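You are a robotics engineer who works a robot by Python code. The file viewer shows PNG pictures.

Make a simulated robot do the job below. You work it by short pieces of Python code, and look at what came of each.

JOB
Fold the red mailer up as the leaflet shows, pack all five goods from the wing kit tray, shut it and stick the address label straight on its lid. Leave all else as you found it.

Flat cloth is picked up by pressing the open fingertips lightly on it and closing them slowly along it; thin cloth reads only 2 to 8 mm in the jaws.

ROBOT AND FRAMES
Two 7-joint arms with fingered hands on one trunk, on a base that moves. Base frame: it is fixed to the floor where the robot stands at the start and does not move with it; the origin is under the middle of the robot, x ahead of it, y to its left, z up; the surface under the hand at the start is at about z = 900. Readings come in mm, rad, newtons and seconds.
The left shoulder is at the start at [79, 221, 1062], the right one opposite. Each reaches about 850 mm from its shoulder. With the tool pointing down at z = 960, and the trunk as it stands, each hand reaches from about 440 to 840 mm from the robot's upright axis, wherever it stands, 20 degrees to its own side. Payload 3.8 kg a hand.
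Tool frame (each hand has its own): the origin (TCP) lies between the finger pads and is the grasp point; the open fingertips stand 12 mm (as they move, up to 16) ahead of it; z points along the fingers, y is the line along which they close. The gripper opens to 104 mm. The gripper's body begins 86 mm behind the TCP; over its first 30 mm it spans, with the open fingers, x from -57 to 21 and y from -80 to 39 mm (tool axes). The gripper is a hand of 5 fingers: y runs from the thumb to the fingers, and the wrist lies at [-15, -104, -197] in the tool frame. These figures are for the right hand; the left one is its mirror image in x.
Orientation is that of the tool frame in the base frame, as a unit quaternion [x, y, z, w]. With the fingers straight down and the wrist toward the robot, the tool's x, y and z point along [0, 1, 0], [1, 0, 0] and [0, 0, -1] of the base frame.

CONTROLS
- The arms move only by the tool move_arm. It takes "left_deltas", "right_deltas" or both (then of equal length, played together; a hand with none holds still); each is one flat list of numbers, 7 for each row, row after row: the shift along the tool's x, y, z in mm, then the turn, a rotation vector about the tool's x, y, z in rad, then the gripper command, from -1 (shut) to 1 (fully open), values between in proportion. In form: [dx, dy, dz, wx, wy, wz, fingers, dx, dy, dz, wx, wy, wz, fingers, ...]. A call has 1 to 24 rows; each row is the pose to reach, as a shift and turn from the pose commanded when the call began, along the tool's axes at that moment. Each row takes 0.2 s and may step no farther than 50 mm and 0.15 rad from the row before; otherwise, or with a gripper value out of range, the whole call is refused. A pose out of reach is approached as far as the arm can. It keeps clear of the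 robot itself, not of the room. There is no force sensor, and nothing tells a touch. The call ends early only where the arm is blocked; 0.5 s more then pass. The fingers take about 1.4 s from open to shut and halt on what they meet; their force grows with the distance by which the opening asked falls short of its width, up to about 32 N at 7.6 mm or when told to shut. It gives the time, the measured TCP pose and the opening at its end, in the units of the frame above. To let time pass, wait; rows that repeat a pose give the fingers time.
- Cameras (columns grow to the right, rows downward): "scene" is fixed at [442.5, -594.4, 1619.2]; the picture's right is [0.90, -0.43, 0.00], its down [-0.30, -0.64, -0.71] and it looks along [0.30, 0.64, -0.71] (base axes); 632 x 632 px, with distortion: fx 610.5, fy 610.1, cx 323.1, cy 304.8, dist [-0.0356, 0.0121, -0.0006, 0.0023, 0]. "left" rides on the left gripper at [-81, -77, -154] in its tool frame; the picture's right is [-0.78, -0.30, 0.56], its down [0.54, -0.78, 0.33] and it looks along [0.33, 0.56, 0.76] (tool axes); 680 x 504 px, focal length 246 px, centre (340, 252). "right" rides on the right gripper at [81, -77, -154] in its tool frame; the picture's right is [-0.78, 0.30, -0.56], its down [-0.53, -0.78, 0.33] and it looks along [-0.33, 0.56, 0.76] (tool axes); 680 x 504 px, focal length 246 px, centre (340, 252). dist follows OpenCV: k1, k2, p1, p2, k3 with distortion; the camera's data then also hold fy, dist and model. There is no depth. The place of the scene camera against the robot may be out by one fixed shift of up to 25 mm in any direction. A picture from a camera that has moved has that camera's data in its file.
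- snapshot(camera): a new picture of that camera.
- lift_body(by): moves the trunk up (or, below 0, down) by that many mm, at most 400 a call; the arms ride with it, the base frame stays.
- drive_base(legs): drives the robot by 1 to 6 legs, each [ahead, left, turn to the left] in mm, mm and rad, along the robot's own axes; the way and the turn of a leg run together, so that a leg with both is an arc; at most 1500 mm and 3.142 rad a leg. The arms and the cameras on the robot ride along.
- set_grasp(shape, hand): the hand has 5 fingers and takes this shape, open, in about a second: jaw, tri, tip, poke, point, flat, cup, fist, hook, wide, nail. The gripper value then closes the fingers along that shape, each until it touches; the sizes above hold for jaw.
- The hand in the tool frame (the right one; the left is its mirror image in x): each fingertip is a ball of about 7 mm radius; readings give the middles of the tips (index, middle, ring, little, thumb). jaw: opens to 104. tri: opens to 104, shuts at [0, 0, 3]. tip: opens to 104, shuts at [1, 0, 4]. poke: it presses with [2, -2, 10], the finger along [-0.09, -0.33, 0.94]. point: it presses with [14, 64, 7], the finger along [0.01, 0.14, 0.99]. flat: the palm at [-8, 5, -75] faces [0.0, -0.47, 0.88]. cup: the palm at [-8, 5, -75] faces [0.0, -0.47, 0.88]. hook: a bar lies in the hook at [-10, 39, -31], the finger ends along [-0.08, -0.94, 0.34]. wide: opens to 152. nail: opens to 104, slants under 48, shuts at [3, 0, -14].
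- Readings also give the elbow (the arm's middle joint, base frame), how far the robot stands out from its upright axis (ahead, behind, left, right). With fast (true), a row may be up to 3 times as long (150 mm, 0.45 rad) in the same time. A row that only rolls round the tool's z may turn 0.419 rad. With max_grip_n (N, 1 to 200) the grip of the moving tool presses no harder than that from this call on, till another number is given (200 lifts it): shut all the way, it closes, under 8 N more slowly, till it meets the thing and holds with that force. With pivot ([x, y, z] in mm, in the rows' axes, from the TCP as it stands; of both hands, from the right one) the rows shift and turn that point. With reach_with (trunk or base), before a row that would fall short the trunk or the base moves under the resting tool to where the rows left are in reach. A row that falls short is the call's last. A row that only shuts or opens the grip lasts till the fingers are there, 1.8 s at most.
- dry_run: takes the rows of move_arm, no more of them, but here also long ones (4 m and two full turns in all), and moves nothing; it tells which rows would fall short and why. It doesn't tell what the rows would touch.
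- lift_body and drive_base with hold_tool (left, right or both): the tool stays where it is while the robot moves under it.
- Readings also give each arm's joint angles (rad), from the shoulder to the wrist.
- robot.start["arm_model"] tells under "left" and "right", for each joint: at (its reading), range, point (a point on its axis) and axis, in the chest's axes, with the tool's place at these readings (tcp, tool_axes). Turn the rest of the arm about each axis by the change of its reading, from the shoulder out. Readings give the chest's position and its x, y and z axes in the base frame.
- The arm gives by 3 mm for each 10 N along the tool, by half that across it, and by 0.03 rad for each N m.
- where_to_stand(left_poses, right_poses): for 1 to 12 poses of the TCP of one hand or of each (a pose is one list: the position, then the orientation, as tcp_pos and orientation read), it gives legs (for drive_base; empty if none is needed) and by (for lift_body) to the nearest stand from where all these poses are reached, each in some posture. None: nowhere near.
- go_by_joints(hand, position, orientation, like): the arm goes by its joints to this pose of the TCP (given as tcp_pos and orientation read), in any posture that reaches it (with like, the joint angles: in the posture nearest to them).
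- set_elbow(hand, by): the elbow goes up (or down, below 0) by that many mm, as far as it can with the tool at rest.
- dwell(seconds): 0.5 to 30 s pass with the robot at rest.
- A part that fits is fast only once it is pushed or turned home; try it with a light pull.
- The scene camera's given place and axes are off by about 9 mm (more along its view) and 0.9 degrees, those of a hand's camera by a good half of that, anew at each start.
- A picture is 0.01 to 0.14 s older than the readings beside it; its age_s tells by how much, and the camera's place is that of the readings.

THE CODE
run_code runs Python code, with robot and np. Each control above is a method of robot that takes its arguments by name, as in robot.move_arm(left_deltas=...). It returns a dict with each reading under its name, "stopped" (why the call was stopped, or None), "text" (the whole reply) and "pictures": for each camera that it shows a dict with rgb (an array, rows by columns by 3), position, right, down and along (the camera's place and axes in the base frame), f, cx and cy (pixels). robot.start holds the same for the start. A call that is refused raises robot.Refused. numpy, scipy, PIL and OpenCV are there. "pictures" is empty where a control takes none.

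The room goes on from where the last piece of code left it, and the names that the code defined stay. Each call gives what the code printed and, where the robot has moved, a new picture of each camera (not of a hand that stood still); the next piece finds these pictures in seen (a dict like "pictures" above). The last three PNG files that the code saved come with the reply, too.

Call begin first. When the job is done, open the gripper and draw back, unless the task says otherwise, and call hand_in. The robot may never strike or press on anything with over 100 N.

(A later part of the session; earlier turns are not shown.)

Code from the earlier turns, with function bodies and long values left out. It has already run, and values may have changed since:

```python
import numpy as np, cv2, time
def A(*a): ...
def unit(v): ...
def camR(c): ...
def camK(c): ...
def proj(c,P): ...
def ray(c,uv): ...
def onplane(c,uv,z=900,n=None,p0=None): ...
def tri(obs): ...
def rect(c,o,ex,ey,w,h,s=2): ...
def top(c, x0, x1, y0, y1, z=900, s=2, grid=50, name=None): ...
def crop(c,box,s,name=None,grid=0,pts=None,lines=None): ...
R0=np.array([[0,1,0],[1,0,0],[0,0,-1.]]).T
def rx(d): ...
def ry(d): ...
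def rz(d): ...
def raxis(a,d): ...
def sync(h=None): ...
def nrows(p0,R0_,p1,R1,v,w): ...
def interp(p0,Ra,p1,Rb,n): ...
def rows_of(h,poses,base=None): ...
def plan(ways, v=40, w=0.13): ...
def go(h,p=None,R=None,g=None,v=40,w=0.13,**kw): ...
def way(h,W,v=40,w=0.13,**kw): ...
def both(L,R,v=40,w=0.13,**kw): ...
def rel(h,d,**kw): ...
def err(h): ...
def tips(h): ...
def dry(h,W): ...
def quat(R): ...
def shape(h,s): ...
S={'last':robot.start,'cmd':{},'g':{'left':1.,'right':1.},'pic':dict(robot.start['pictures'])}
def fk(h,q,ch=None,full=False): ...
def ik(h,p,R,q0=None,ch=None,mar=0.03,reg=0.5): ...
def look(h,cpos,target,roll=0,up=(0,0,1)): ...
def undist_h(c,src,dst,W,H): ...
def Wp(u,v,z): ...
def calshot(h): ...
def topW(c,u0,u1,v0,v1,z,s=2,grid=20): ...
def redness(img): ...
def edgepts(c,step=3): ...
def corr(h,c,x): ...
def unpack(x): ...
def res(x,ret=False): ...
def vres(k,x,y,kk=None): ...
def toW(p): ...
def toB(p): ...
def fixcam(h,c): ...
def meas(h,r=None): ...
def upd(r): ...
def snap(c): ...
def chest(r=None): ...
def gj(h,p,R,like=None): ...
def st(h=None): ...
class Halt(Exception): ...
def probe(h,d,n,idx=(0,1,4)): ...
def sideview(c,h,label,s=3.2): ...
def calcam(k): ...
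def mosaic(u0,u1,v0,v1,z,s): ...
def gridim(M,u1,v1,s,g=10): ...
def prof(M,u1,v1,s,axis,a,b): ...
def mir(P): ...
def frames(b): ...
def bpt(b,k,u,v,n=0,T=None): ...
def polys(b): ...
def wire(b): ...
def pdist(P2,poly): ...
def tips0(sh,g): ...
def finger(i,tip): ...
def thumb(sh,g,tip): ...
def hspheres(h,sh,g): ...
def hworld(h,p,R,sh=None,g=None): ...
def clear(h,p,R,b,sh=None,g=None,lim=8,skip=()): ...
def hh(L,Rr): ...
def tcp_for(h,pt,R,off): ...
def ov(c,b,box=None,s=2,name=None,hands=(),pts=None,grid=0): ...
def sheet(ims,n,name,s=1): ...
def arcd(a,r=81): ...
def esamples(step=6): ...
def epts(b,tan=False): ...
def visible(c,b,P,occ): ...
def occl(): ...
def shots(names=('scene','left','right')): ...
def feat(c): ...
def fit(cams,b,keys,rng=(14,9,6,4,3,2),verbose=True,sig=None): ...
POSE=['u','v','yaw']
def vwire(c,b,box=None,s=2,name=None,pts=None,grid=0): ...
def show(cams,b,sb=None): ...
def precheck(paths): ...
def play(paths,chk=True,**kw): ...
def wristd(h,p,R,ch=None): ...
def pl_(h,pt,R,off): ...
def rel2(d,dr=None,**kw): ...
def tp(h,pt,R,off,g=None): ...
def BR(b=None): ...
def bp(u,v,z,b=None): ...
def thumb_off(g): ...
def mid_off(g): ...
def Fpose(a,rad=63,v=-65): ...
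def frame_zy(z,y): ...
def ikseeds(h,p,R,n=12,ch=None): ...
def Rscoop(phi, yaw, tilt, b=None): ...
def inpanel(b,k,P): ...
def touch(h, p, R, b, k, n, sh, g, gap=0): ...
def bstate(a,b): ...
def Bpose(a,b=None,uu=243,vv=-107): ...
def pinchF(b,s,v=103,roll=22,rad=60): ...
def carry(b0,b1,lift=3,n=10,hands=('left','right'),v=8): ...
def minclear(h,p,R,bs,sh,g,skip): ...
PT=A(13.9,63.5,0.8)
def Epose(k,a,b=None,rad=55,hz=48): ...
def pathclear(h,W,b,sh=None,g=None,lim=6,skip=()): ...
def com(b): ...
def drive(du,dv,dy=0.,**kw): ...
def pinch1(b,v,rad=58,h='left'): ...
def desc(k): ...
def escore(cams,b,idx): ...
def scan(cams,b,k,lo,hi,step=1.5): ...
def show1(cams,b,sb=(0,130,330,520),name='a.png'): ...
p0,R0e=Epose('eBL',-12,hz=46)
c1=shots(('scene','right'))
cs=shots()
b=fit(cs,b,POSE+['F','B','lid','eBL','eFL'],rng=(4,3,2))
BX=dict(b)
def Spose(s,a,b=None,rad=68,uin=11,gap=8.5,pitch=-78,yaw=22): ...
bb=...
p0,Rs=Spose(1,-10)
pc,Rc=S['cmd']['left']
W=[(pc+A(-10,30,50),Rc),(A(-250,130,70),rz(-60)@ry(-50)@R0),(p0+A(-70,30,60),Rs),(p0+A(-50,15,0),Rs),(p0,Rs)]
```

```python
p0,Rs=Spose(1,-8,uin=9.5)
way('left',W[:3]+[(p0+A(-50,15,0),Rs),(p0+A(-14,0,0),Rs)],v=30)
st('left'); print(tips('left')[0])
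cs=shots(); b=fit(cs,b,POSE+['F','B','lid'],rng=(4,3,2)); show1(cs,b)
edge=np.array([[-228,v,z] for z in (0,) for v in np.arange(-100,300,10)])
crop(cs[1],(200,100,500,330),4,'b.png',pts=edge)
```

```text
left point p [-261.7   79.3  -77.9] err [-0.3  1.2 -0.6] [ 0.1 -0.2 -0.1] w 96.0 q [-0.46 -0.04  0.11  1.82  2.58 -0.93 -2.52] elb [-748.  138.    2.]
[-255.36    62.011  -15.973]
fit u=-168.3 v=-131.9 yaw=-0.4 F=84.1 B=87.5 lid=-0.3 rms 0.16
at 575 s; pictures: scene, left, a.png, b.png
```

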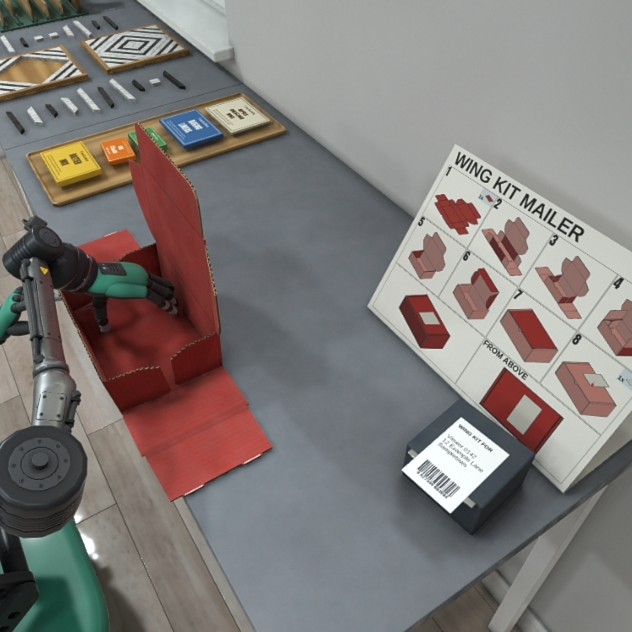

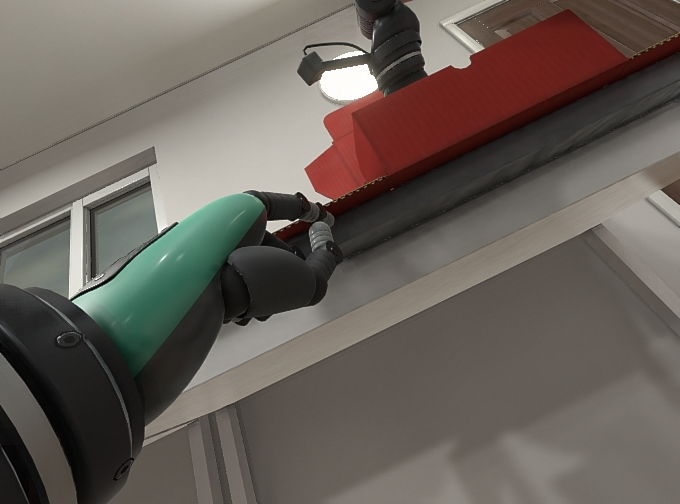

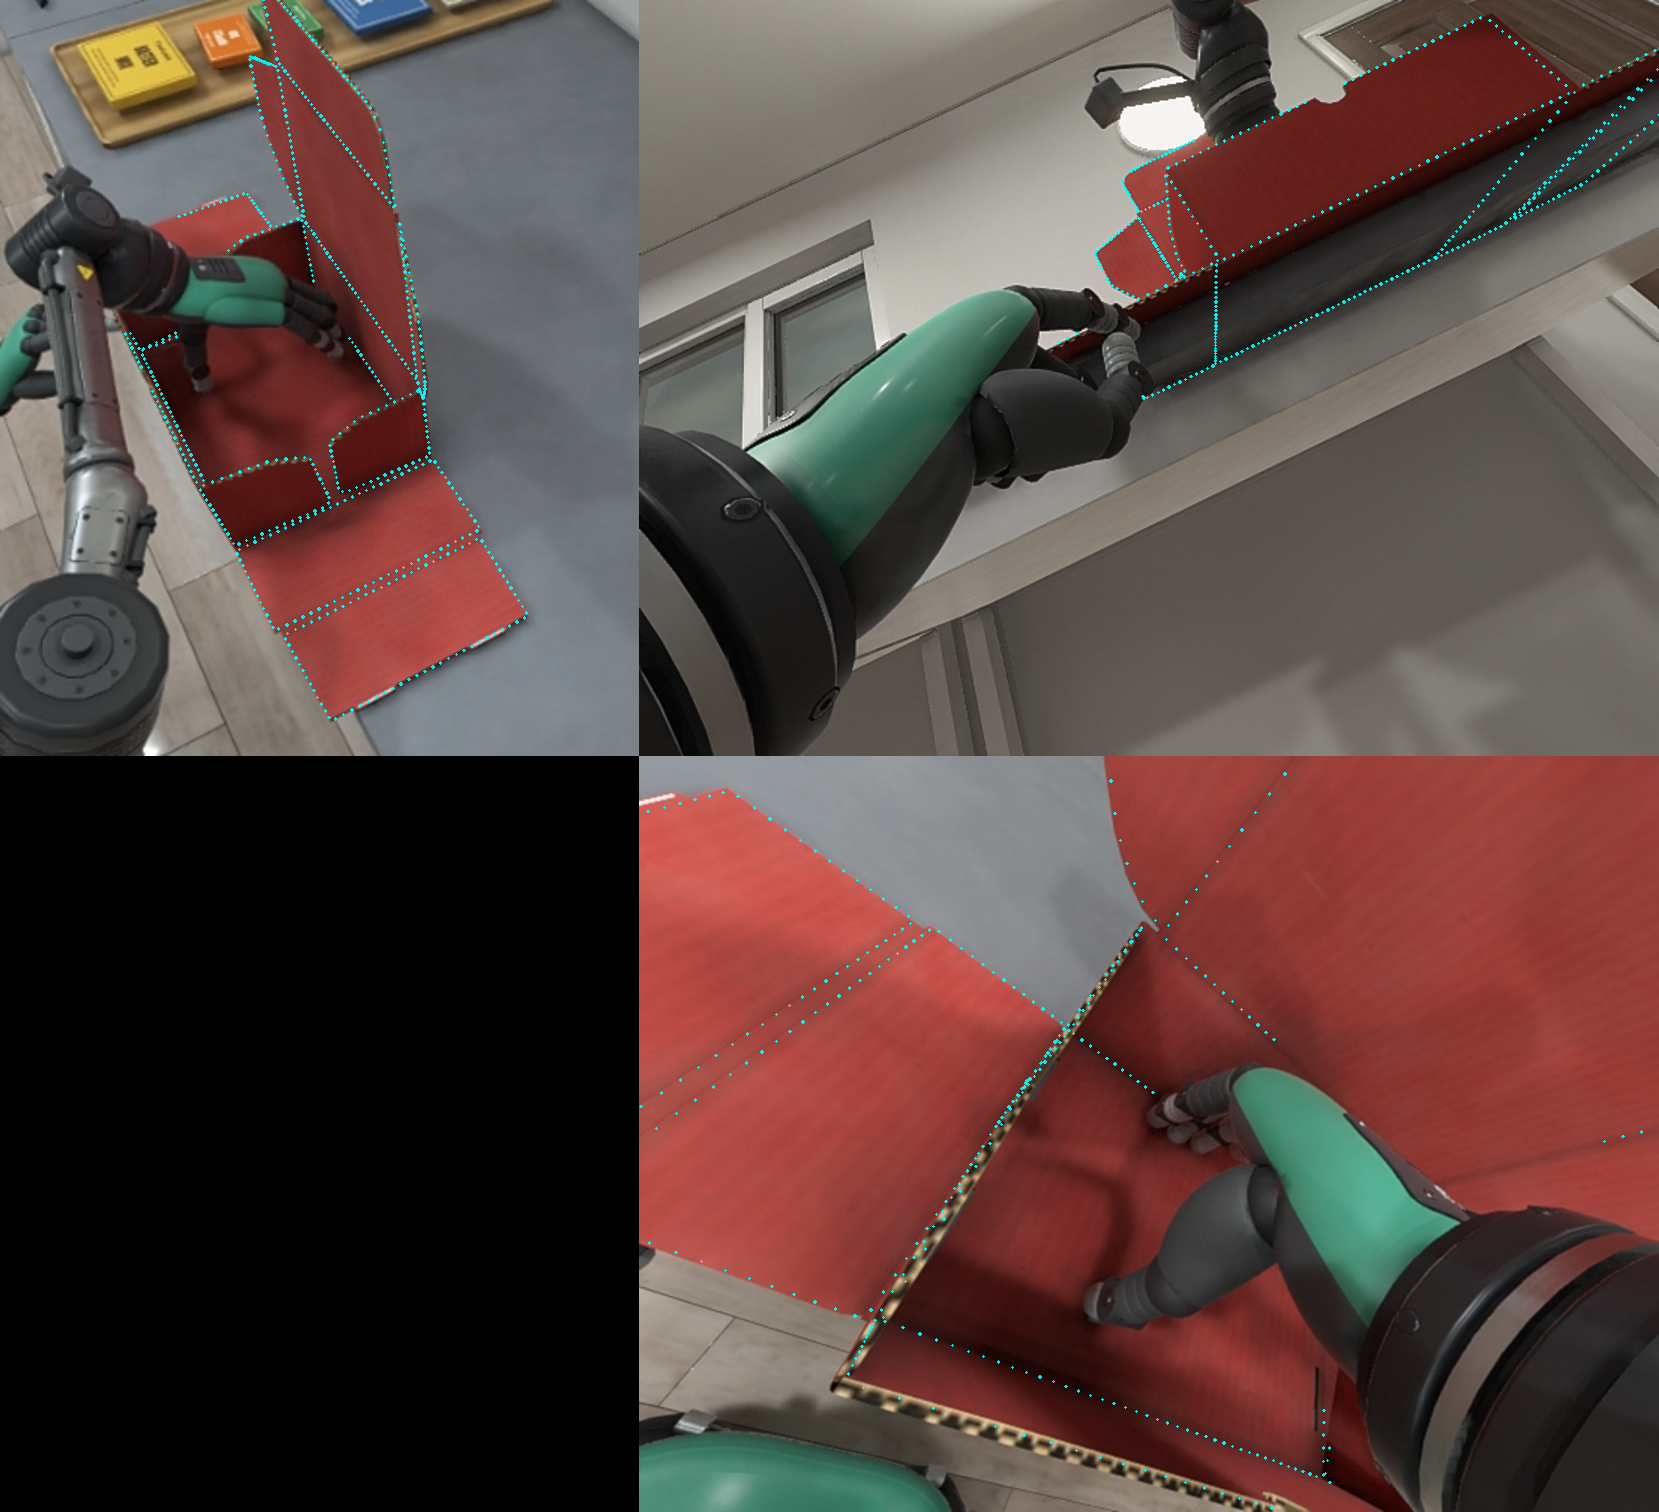

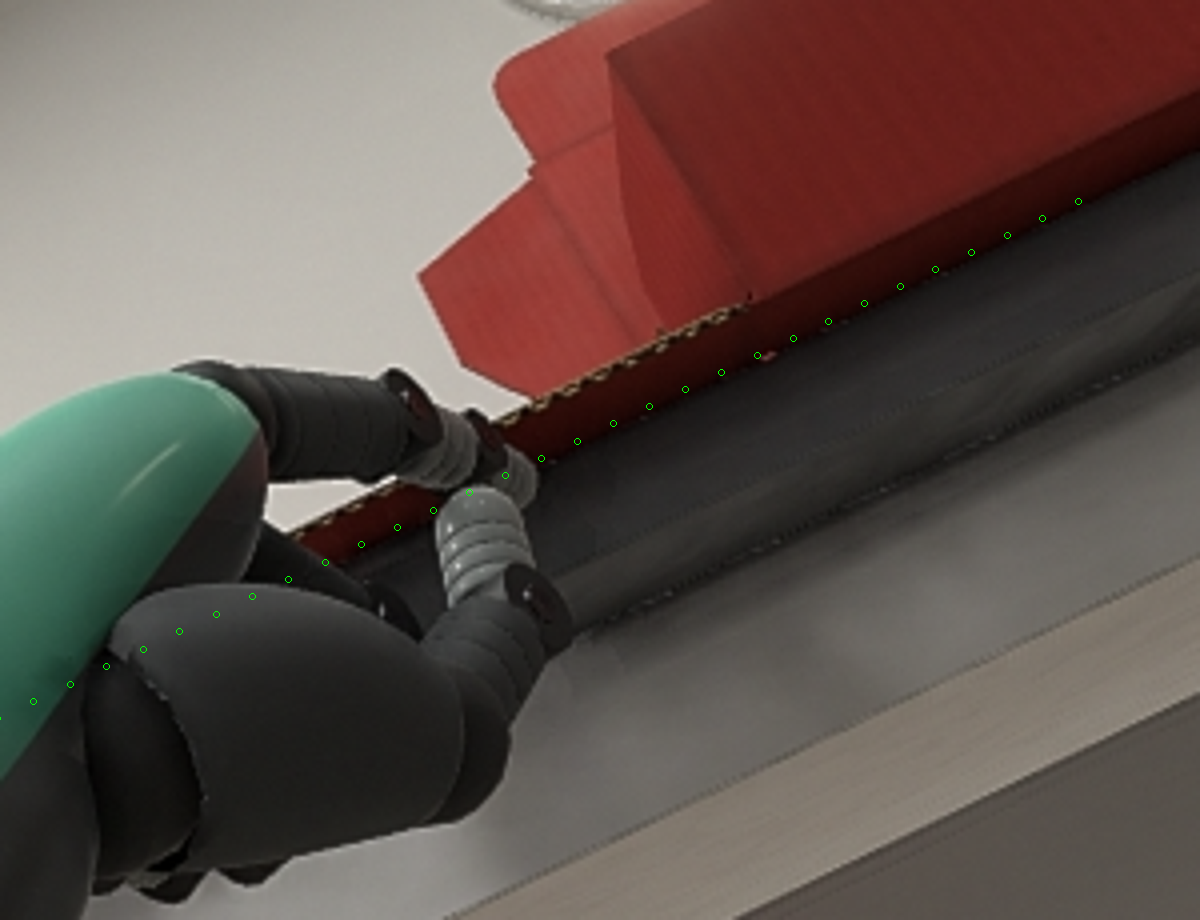

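```python
way('left',[Spose(1,-8,uin=11)],v=6)
way('left',[Spose(1,a,uin=u) for a,u in [(-3,11),(2,11.5),(8,12.5),(15,14),(25,14),(35,14),(45,14)]],v=7)
st(); print(S['last']['left_fingertips'][0])
cs=shots(); b=scan(cs,b,'SL',20,60); b=fit(cs,b,POSE+['F','B','SL','PL','eFL','eBL'],rng=(5,3,2)); show1(cs,b)
```

```text
left point p [-243.5   66.6  -18.7] err [-0.6  0.6 -1.3] [ 0.1 -0.   0. ] w 0.2 q [-0.47 -0.01  0.06  2.01  2.53 -0.74 -2.45] elb [-751.  144.   -1.]
right jaw p [-161.6  -88.8   12.6] err [ 0.9 -1.9  8.6] [ 0.2 -1.1 -0.1] w 88.3 q [ 1.26  0.51 -1.28  1.96  0.59 -1.61  1.3 ] elb [-362. -412.  152.]
[-13.4, 63.2, -0.5]
scan SL 45.5 peak/median 1.7
fit u=-168.1 v=-131.8 yaw=-0.4 F=84.4 B=87.5 SL=45.2 PL=-1.3(?2) eFL=88.9 eBL=89.2 rms 0.17
at 582 s; pictures: scene, left, a.png
```

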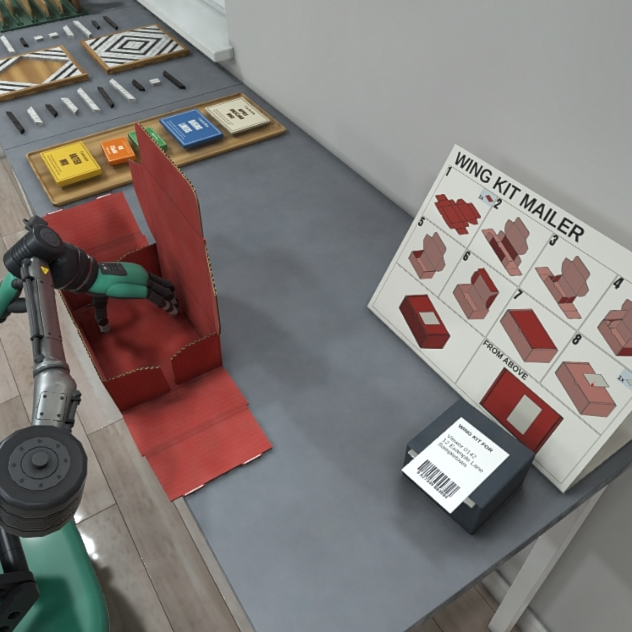

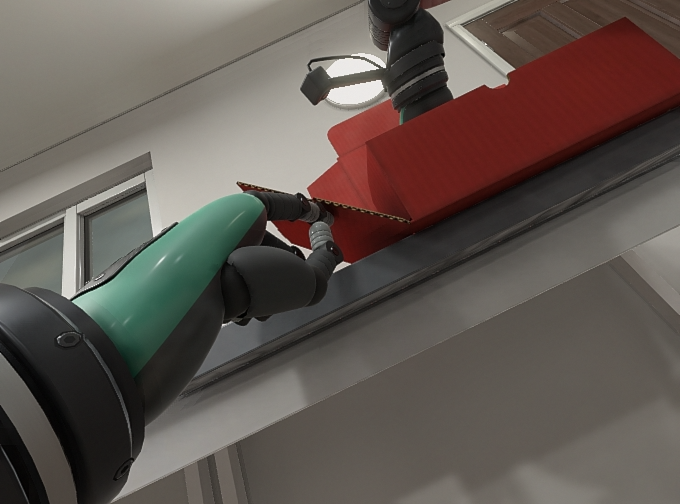

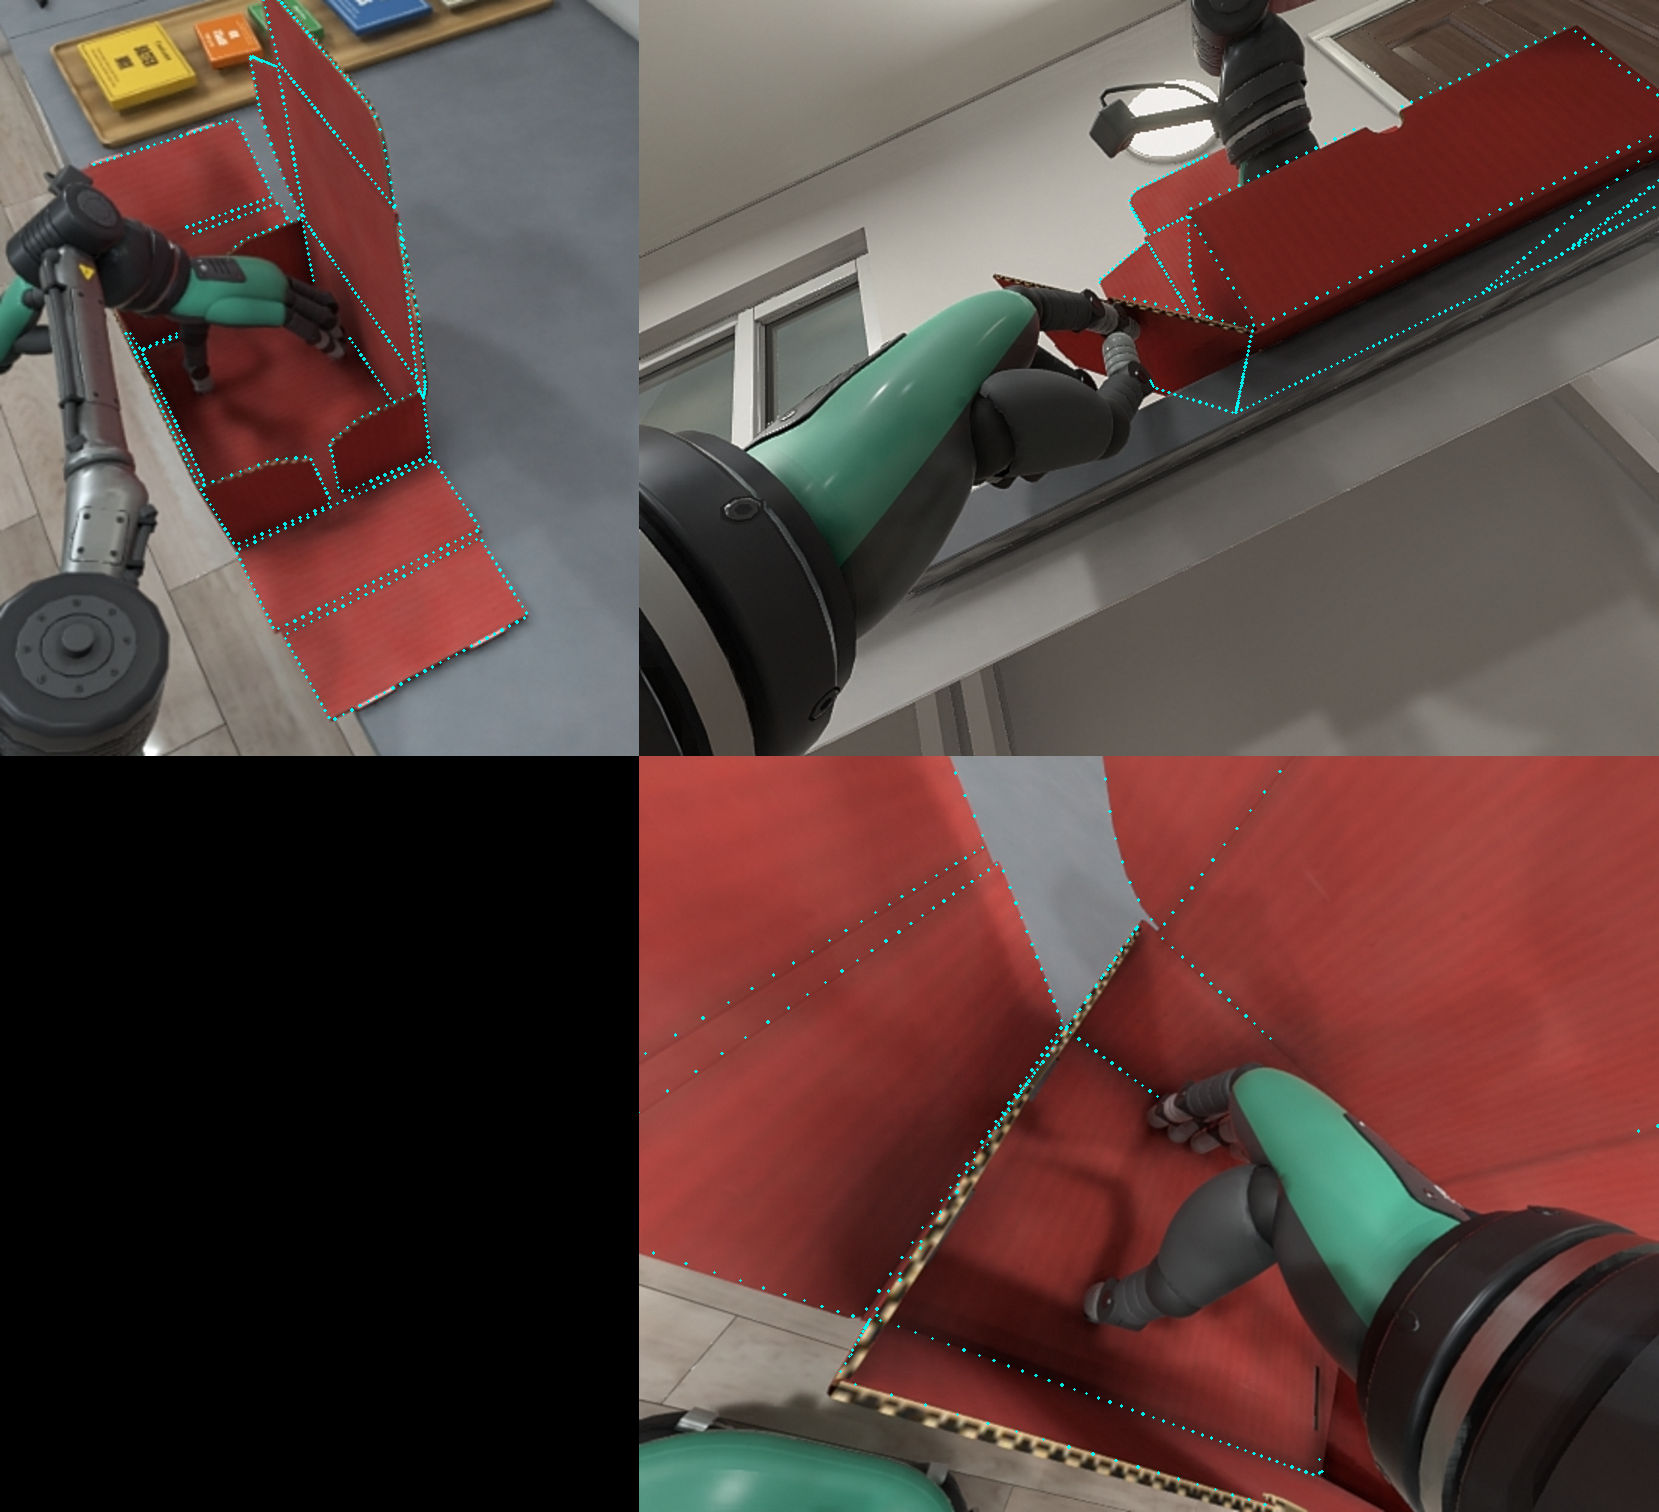

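```python
print(clear('right',*meas('right'),dict(b,SL=72),'jaw',0.85,lim=30))
way('left',[Spose(1,a,uin=14) for a in (55,63,70)],v=7)
way('left',[Spose(1,a,uin=14) for a in (60,50,40,30,22)],v=8)
cs=shots(); b=scan(cs,b,'SL',20,60); b=fit(cs,b,POSE+['F','B','SL','PL'],rng=(5,3,2))
rel('right',(0,0,16),v=5)
ph,Rh=bp(6,-58,13,b),BR(b)@R0
print(clear('right',ph,Rh,b,'jaw',0.85,lim=20))
way('right',[(ph+A(0,0,8),Rh)],v=20); go('right',ph+A(0,0,2),v=10); go('right',ph+A(0,0,-9),v=4); st('right')
cs=shots(); b=fit(cs,b,POSE+['F','B','SL','PL'],rng=(5,3,2)); show1(cs,b)
```

```text
{'base': ('th3', -1.8), 'F': ('th3', 24.0), 'B': ('mid2', 5.2), 'lid': ('mid1', 21.5), 'table': ('th3', -0.0)}
scan SL 38.0 peak/median 2.6
fit u=-168.0 v=-131.6 yaw=-0.4 F=84.2 B=87.5 SL=37.6 PL=-0.7(?1) rms 0.15
{'base': ('idx3', -1.5), 'B': ('mid2', 5.1), 'eBR': ('lit1', 9.2), 'table': ('idx3', 0.3)}
right jaw p [-162.1 -191.3   14. ] err [ 0.3 -1.6 10. ] [ 0.1 -1.3 -0.1] w 92.5 q [ 1.18  0.85 -1.18  2.12  0.66 -1.47  1.18] elb [-417. -500.  165.]
fit u=-167.9 v=-132.1 yaw=-0.4 F=83.8 B=87.7 SL=38.4 PL=-1.8(?2) rms 0.17
at 594 s; pictures: scene, right, left, a.png
```

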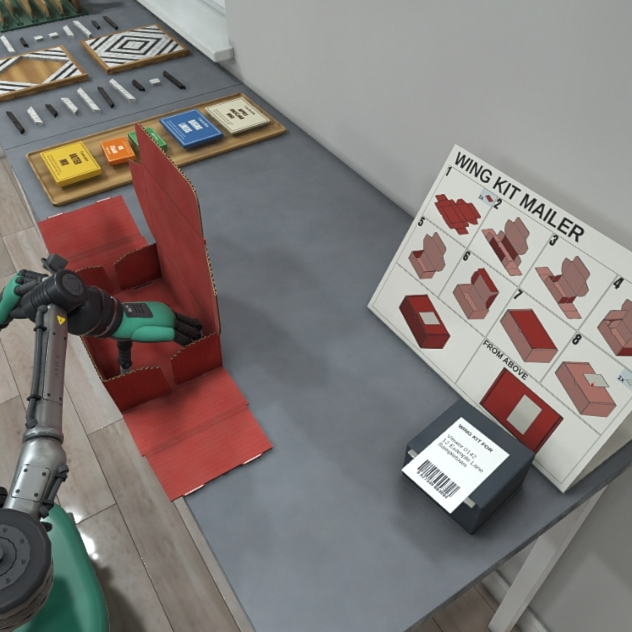

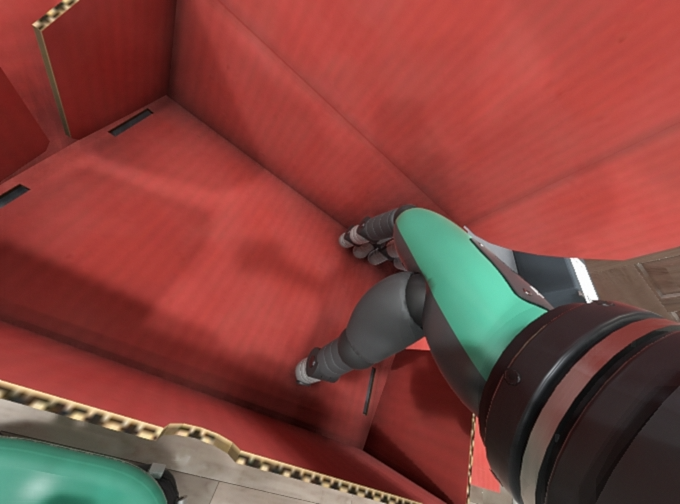

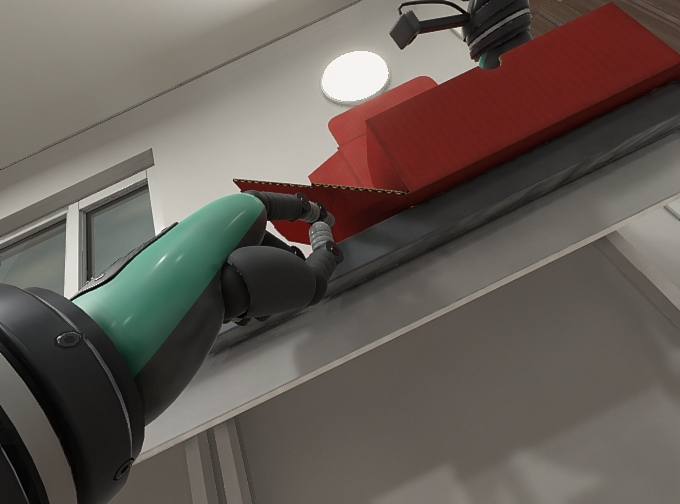

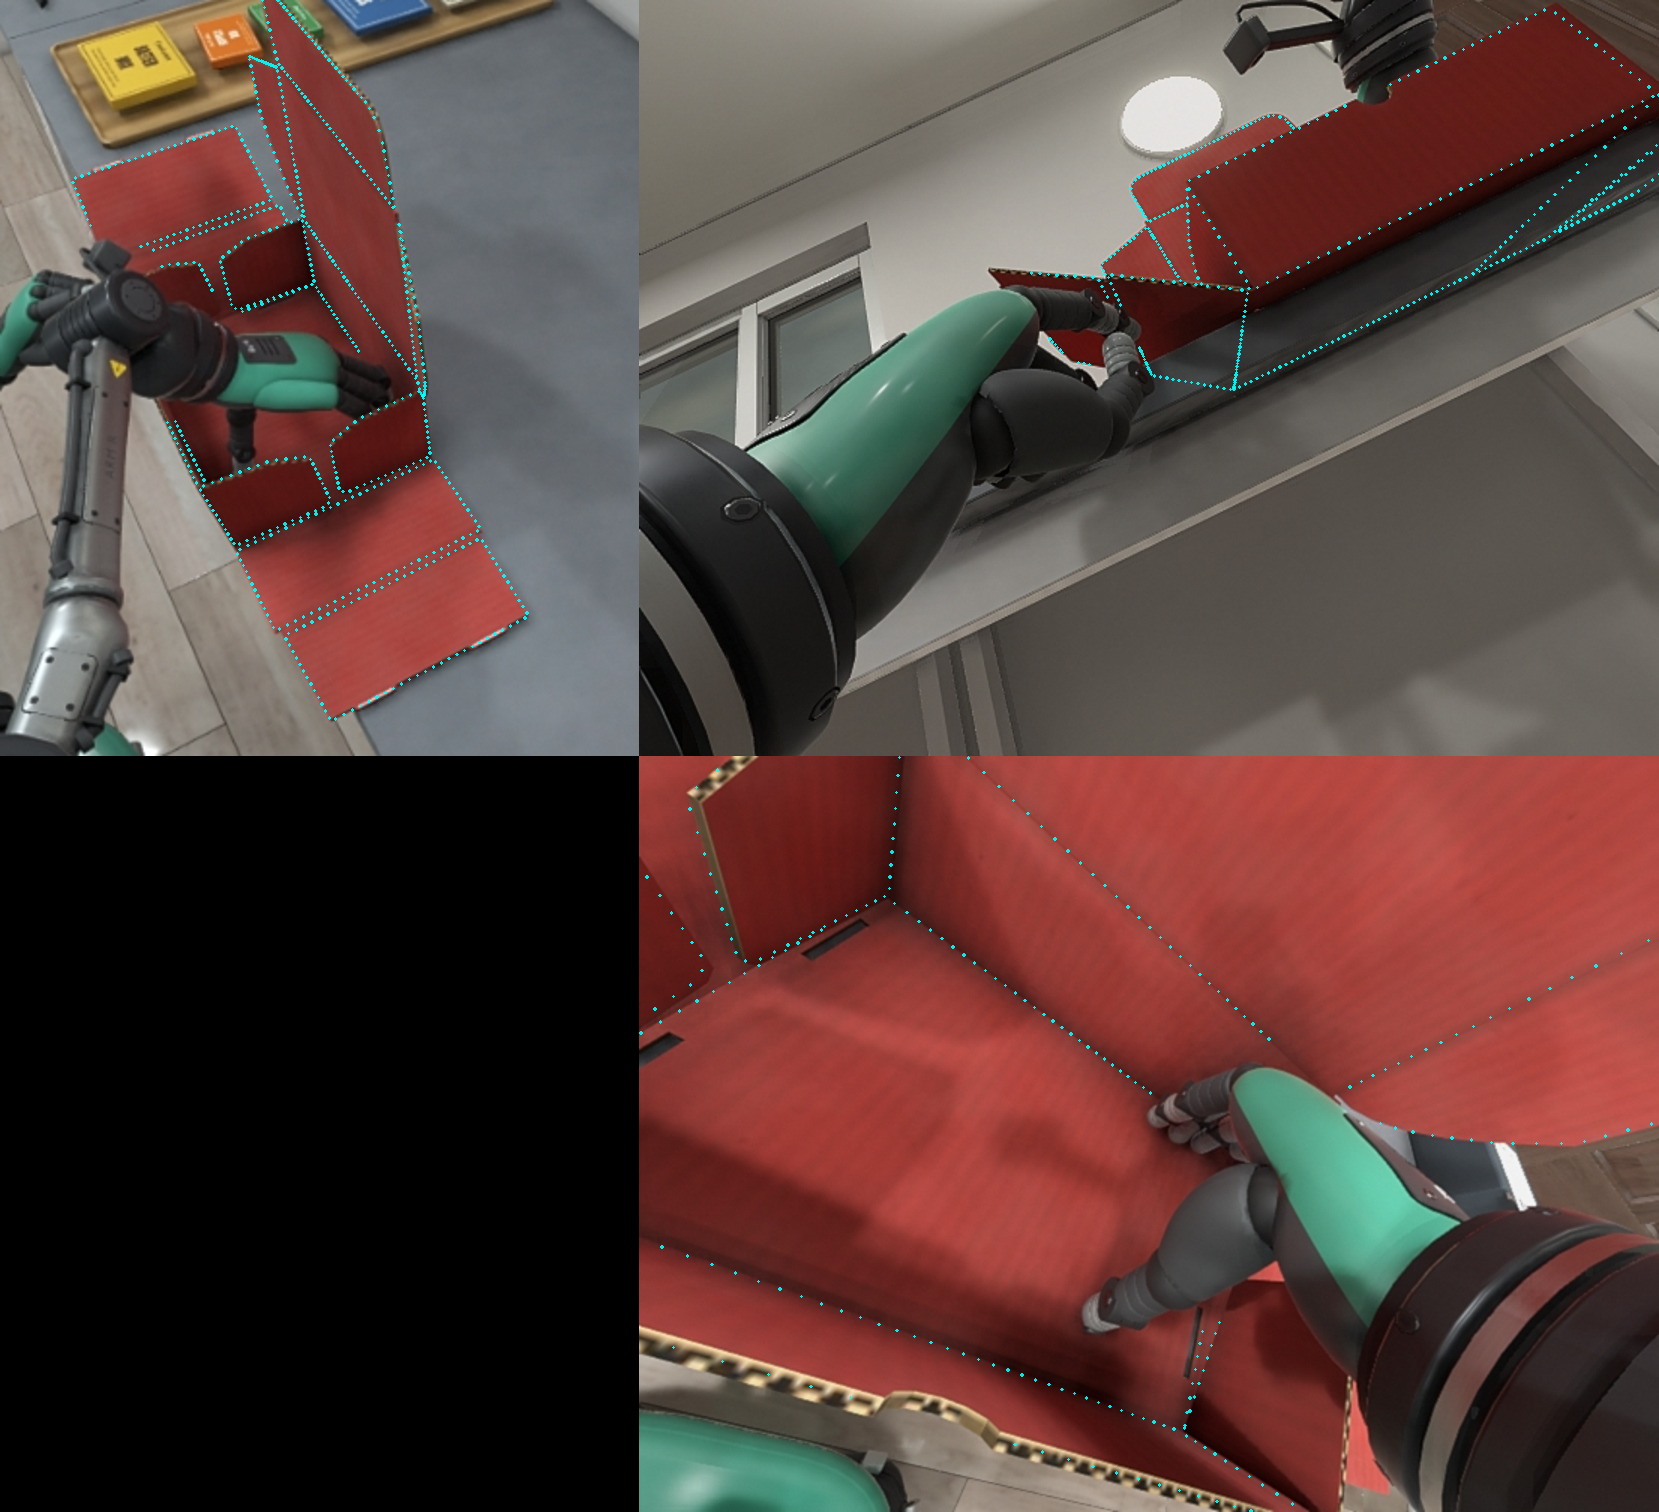

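```python
BX=dict(b)
way('left',[Spose(1,a,uin=15) for a in (30,40,50,60,70,78,84,89)],v=7)
st()
cs=shots(); b=scan(cs,b,'SL',70,95,1); b=fit(cs,b,POSE+['F','B','SL','PL'],rng=(5,3,2)); show1(cs,b)
```

```text
left point p [-241.7   21.1   10.3] err [ 0.7 -0.4  1.9] [-0.1 -0.2 -0.2] w 0.0 q [-0.49 -0.04 -0.07  2.1   2.5  -0.63 -2.51] elb [-755.  133.    4.]
right jaw p [-162.5 -191.4   14.9] err [-0.1 -1.7 10.9] [ 0.1 -1.1  0. ] w 91.8 q [ 1.19  0.84 -1.18  2.12  0.67 -1.47  1.18] elb [-417. -495.  166.]
scan SL 91.0 peak/median 3.4
fit u=-167.5 v=-132.3 yaw=-0.5 F=83.8 B=87.7 SL=91.0 PL=-2.3 rms 0.17
at 598 s; pictures: scene, left, a.png
```

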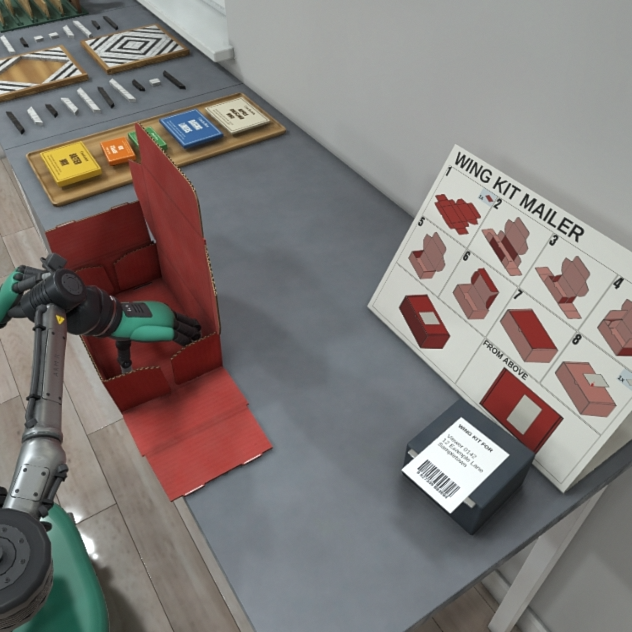

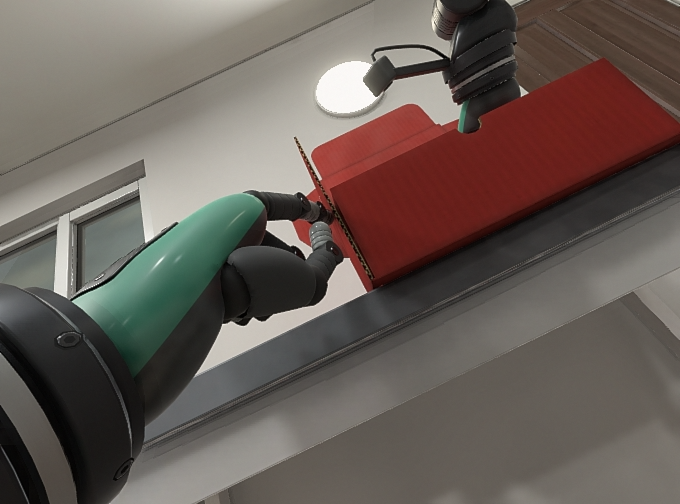

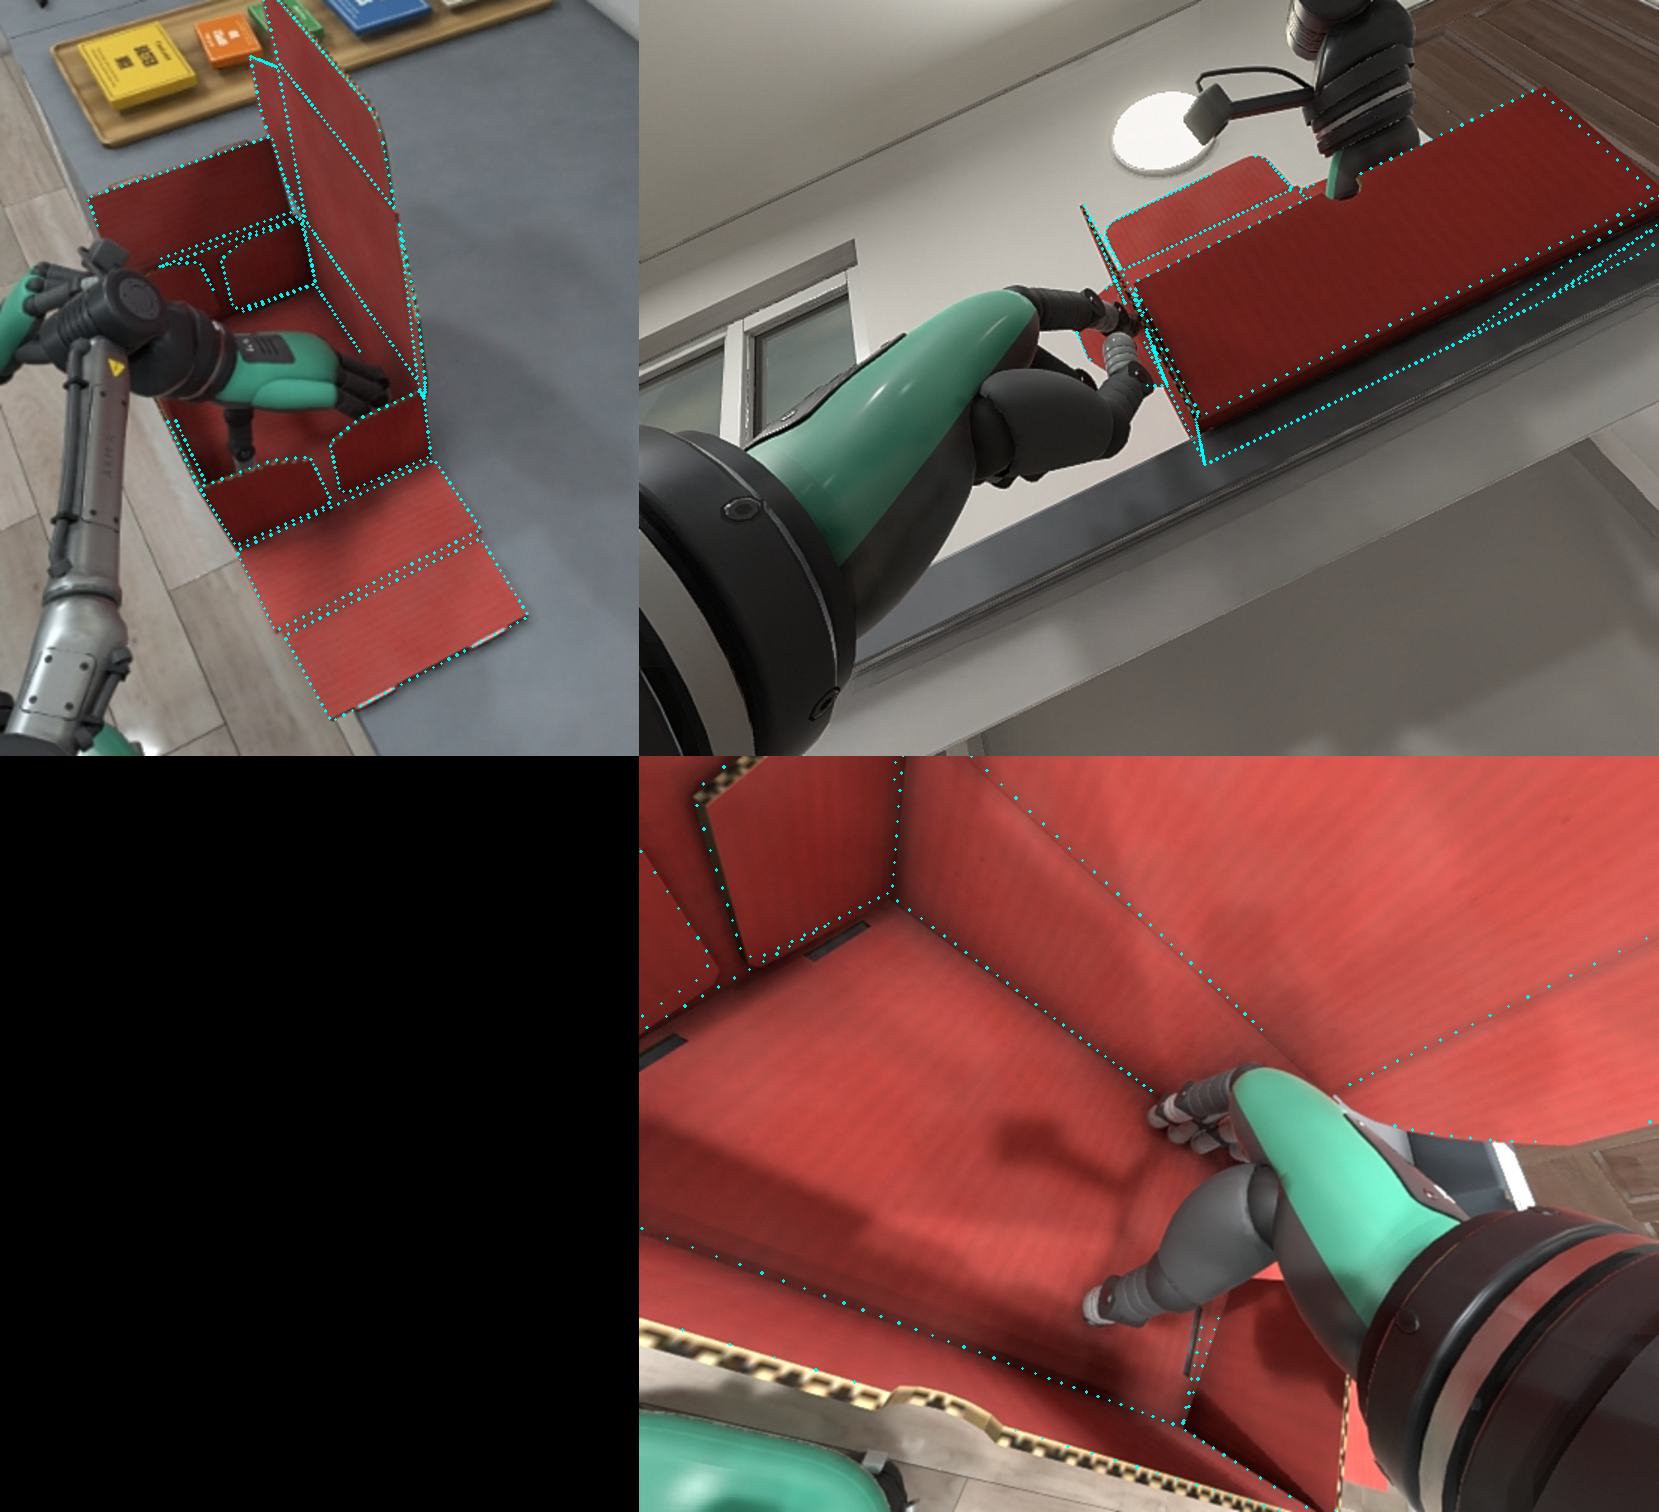

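```python
src='''
def g_of(y): return float(np.clip((y-7.5)/26-1,-1,1))
def rstate(s,Sa,phi,b):
    x='L' if s>0 else 'R'; return dict(b,**{'S'+x:Sa,'P'+x:phi/2,'I'+x:phi/2})
def Rpose(s,Sa,phi,b=None,rf=50,rt=40,pmax=60,uu=-10,tg=8.5,fg=8.5):
    b=b or BX; x='L' if s>0 else 'R'; h='left' if s>0 else 'right'
    def two(Sa,phi):
        bb=rstate(s,Sa,phi,b); Fp=bpt(bb,'I'+x,0,s*(213.6+rf),-fg); Tp=bpt(bb,'S'+x,0,s*(206.5-rt),-tg)
        d=BR(b).T@(Fp-Tp); return Fp,Tp,np.degrees(np.arctan2(d[2],-s*d[1])),np.linalg.norm(d)/2
    Fp,Tp,pt,y=two(Sa,phi)
    if pt>pmax:
        ph=phi
        while two(90,ph)[2]>pmax: ph+=1
        pt=pmax; y=two(90,ph)[3]
    R=BR(b)@rz(-s*90)@ry(-pt)@R0
    return Fp+BR(b)@A(uu,0,0)-R@A(0,y,3.5),R,g_of(y)
'''
open('lib9.py','w').write(src); exec(compile(src,'lib9.py','exec'))
way('left',[Spose(1,a,uin=15) for a in (80,70,60,50,42)],v=8)
cs=shots(); b=scan(cs,b,'SL',45,75,1); b=fit(cs,b,POSE+['F','B','SL','PL'],rng=(5,3,2)); BX=dict(b)
for Sa,phi in [(50,0),(60,0),(75,0),(90,0),(90,30),(90,60),(90,90),(90,120),(90,150),(90,170),(90,180)]:
    p,R,g=Rpose(1,Sa,phi); bb=rstate(1,Sa,phi,b)
    print(Sa,phi,p.round(0),'pitch',round(np.degrees(np.arccos(-R[2,2]))),'g',round(g,2),wristd('left',p,R),(p+R@A(15,-104,-197)).round(0),clear('left',p,R,bb,'jaw',g,lim=14),hh((p,R,'jaw',g),(*meas('right'),'jaw',0.85)),{k:v for k,v in clear('right',*meas('right'),bb,'jaw',0.85,lim=30).items() if k[-1]=='L'})
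```

```text
scan SL 56.0 peak/median 1.5
fit u=-167.8 v=-132.8 yaw=-0.4 F=84.3 B=87.6 SL=54.6 PL=0.3(?1) rms 0.16
50 0 [-176.  115.   64.] pitch 60 g 0.54 527 [-160.  337.   72.] {'IL': ('mid2', -4.2), 'table': ('th3', 12.3)} (189.9, 'idx3', 'cam') {}
60 0 [-176.   96.   79.] pitch 60 g 0.54 515 [-160.  318.   87.] {'IL': ('mid2', -1.3)} (168.4, 'idx3', 'cam') {}
75 0 [-176.   63.   95.] pitch 60 g 0.54 500 [-160.  286.  103.] {'IL': ('idx3', 0.1)} (135.0, 'idx3', 'cam') {}
90 0 [-177.   28.  101.] pitch 60 g 0.54 489 [-160.  250.  110.] {'IL': ('idx3', 0.1)} (102.0, 'idx3', 'cam') {}
90 30 [-177.   -0.   99.] pitch 60 g 0.54 484 [-160.  222.  107.] {'IL': ('idx3', 0.0)} (79.5, 'idx3', 'cam') {}
90 60 [-177.  -22.   85.] pitch 57 g 0.51 482 [-160.  200.  105.] {'eBL': ('th3', 10.8), 'eFL': ('th3', 2.3), 'SL': ('th3', 1.0), 'IL': ('mid3', 0.1)} (69.1, 'idx3', 'cam') {'IL': ('cam', 29.0)}
90 90 [-177.  -28.   73.] pitch 40 g 0.31 466 [-161.  178.  157.] {'eBL': ('th3', 10.7), 'eFL': ('th3', 2.1), 'SL': ('th3', 0.8), 'IL': ('idx3', 0.1)} (68.2, 'idx2', 'cam') {}
90 120 [-177.  -29.   60.] pitch 23 g 0.01 457 [-161.  143.  202.] {'eBL': ('th3', 10.6), 'eFL': ('th3', 1.9), 'SL': ('th3', 0.5), 'IL': ('idx3', 0.2)} (68.1, 'idx1', 'cam') {}
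90 150 [-177.  -23.   49.] pitch 3 g -0.37 456 [-161.   93.  239.] {'eBL': ('th3', 10.4), 'eFL': ('th3', 1.6), 'SL': ('th3', 0.3), 'IL': ('idx3', 0.3)} (60.0, 'idx1', 'cam') {}
90 170 [-177.  -16.   44.] pitch 12 g -0.65 464 [-162.   43.  258.] {'eBL': ('th3', 10.3), 'eFL': ('th3', 1.4), 'SL': ('th3', 0.0), 'PL': ('th2', 8.1), 'IL': ('idx3', 0.3)} (57.5, 'idx1', 'cam') {}
90 180 [-177.  -12.   42.] pitch 23 g -0.79 472 [-162.    8.  264.] {'eBL': ('mid3', 6.3), 'eFL': ('th3', 1.2), 'SL': ('th3', -0.1), 'PL': ('th2', 3.1), 'IL': ('mid3', 0.3)} (57.1, 'palm', 'cam') {}
at 601 s; pictures: scene, left
```

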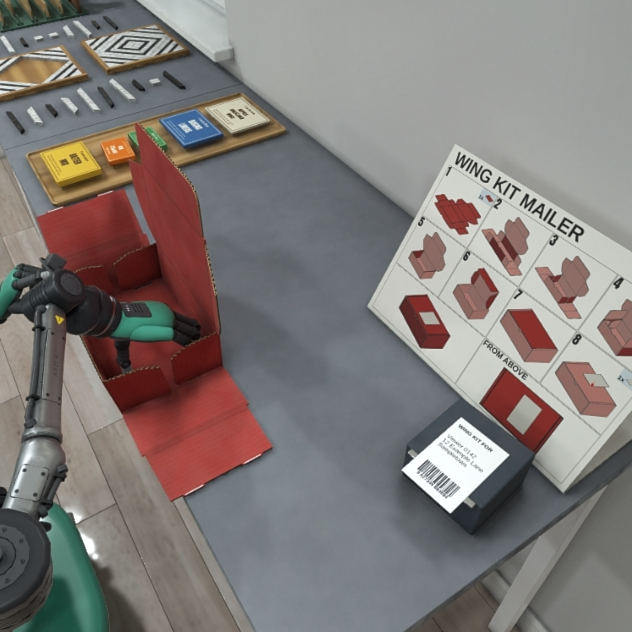

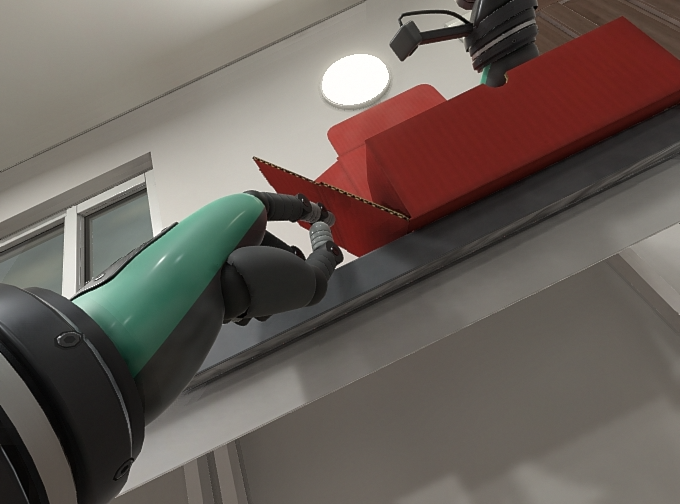

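```python
KW=dict(rf=48,rt=46)
def Rstart(s,Sa,pm):
    h='left' if s>0 else 'right'; x='L' if s>0 else 'R'
    p,R,g=Rpose(s,Sa,0,pmax=60,**KW); y=7.5+26*(g+1); Fp=p+R@A(0,y,3.5); R2=BR()@rz(-s*90)@ry(-pm)@R0; p2=Fp-R2@A(0,y,3.5); bb=rstate(s,Sa,0,BX)
    return touch(h,p2,R2,bb,'I'+x,frames(bb)['I'+x][0][:,2],'jaw',g),R2,g
for Sa,pm in [(50,50),(56,50),(65,52),(75,56),(85,60)]:
    p,R,g=Rstart(1,Sa,pm); print(Sa,p.round(0),g,(p+R@A(15,-104,-197)).round(0),clear('left',p,R,rstate(1,Sa,0,b),'jaw',g,lim=14))
ps,Rs_,gs=Rstart(1,51,50); pc,Rc=S['cmd']['left']
W1=[(pc+A(-45,15,0),Rc),(A(-310,130,70),rz(-50)@ry(-55)@R0),(A(-280,150,110),rz(-75)@ry(-45)@R0)]
print(pathclear('left',W1,b,lim=12)); dry('left',W1+[(ps+A(0,20,30),Rs_),(ps,Rs_)]+[Rpose(1,90,f,**KW)[:2] for f in (0,60,120,180)])
way('left',W1,v=30); shape('left','jaw')
W2=[(ps+A(-40,28,25),Rs_,gs),(ps+A(0,22,15),Rs_,gs),(ps,Rs_,gs)]
print(pathclear('left',W2,b,lim=12)); 
for p,R,g in W2: print((p+R@A(15,-104,-197)).round(0))
st('left')
cs=shots(); show1(cs,b)
```

```text
50 [-176.  126.   62.] 0.5824927075383302 [-159.  343.  109.] {'IL': ('mid2', 0.2)}
56 [-176.  114.   73.] 0.5824927075383302 [-160.  332.  120.] {'IL': ('mid2', 0.2)}
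65 [-176.   92.   85.] 0.5824927075383302 [-160.  312.  125.] {'IL': ('mid2', 0.2)}
75 [-176.   66.   94.] 0.5824927075383302 [-160.  288.  118.] {'IL': ('idx3', 0.2)}
85 [-177.   40.   97.] 0.5824927075383302 [-160.  263.  106.] {'IL': ('idx3', 0.2)}
{}
every row is in reach
left fingertips at the last pose, as now bent (base frame): [[436.0, 181.0, 935.0], [452.0, 249.0, 998.0], [465.0, 253.0, 1004.0], [478.0, 254.0, 1008.0], [428.0, 210.0, 965.0]]
{'IL': ('mid2', 10.0, '9/10')}
[-199.  370.  136.]
[-159.  364.  126.]
[-159.  342.  111.]
left jaw p [-282.   149.3  109.5] err [-2.  -0.7 -0.5] [ 0.2 -0.  -0.3] w 96.4 q [-0.36  1.12  0.47  2.06  2.53 -1.09 -1.35] elb [-644.  414.  145.]
at 607 s; pictures: scene, left, a.png
```

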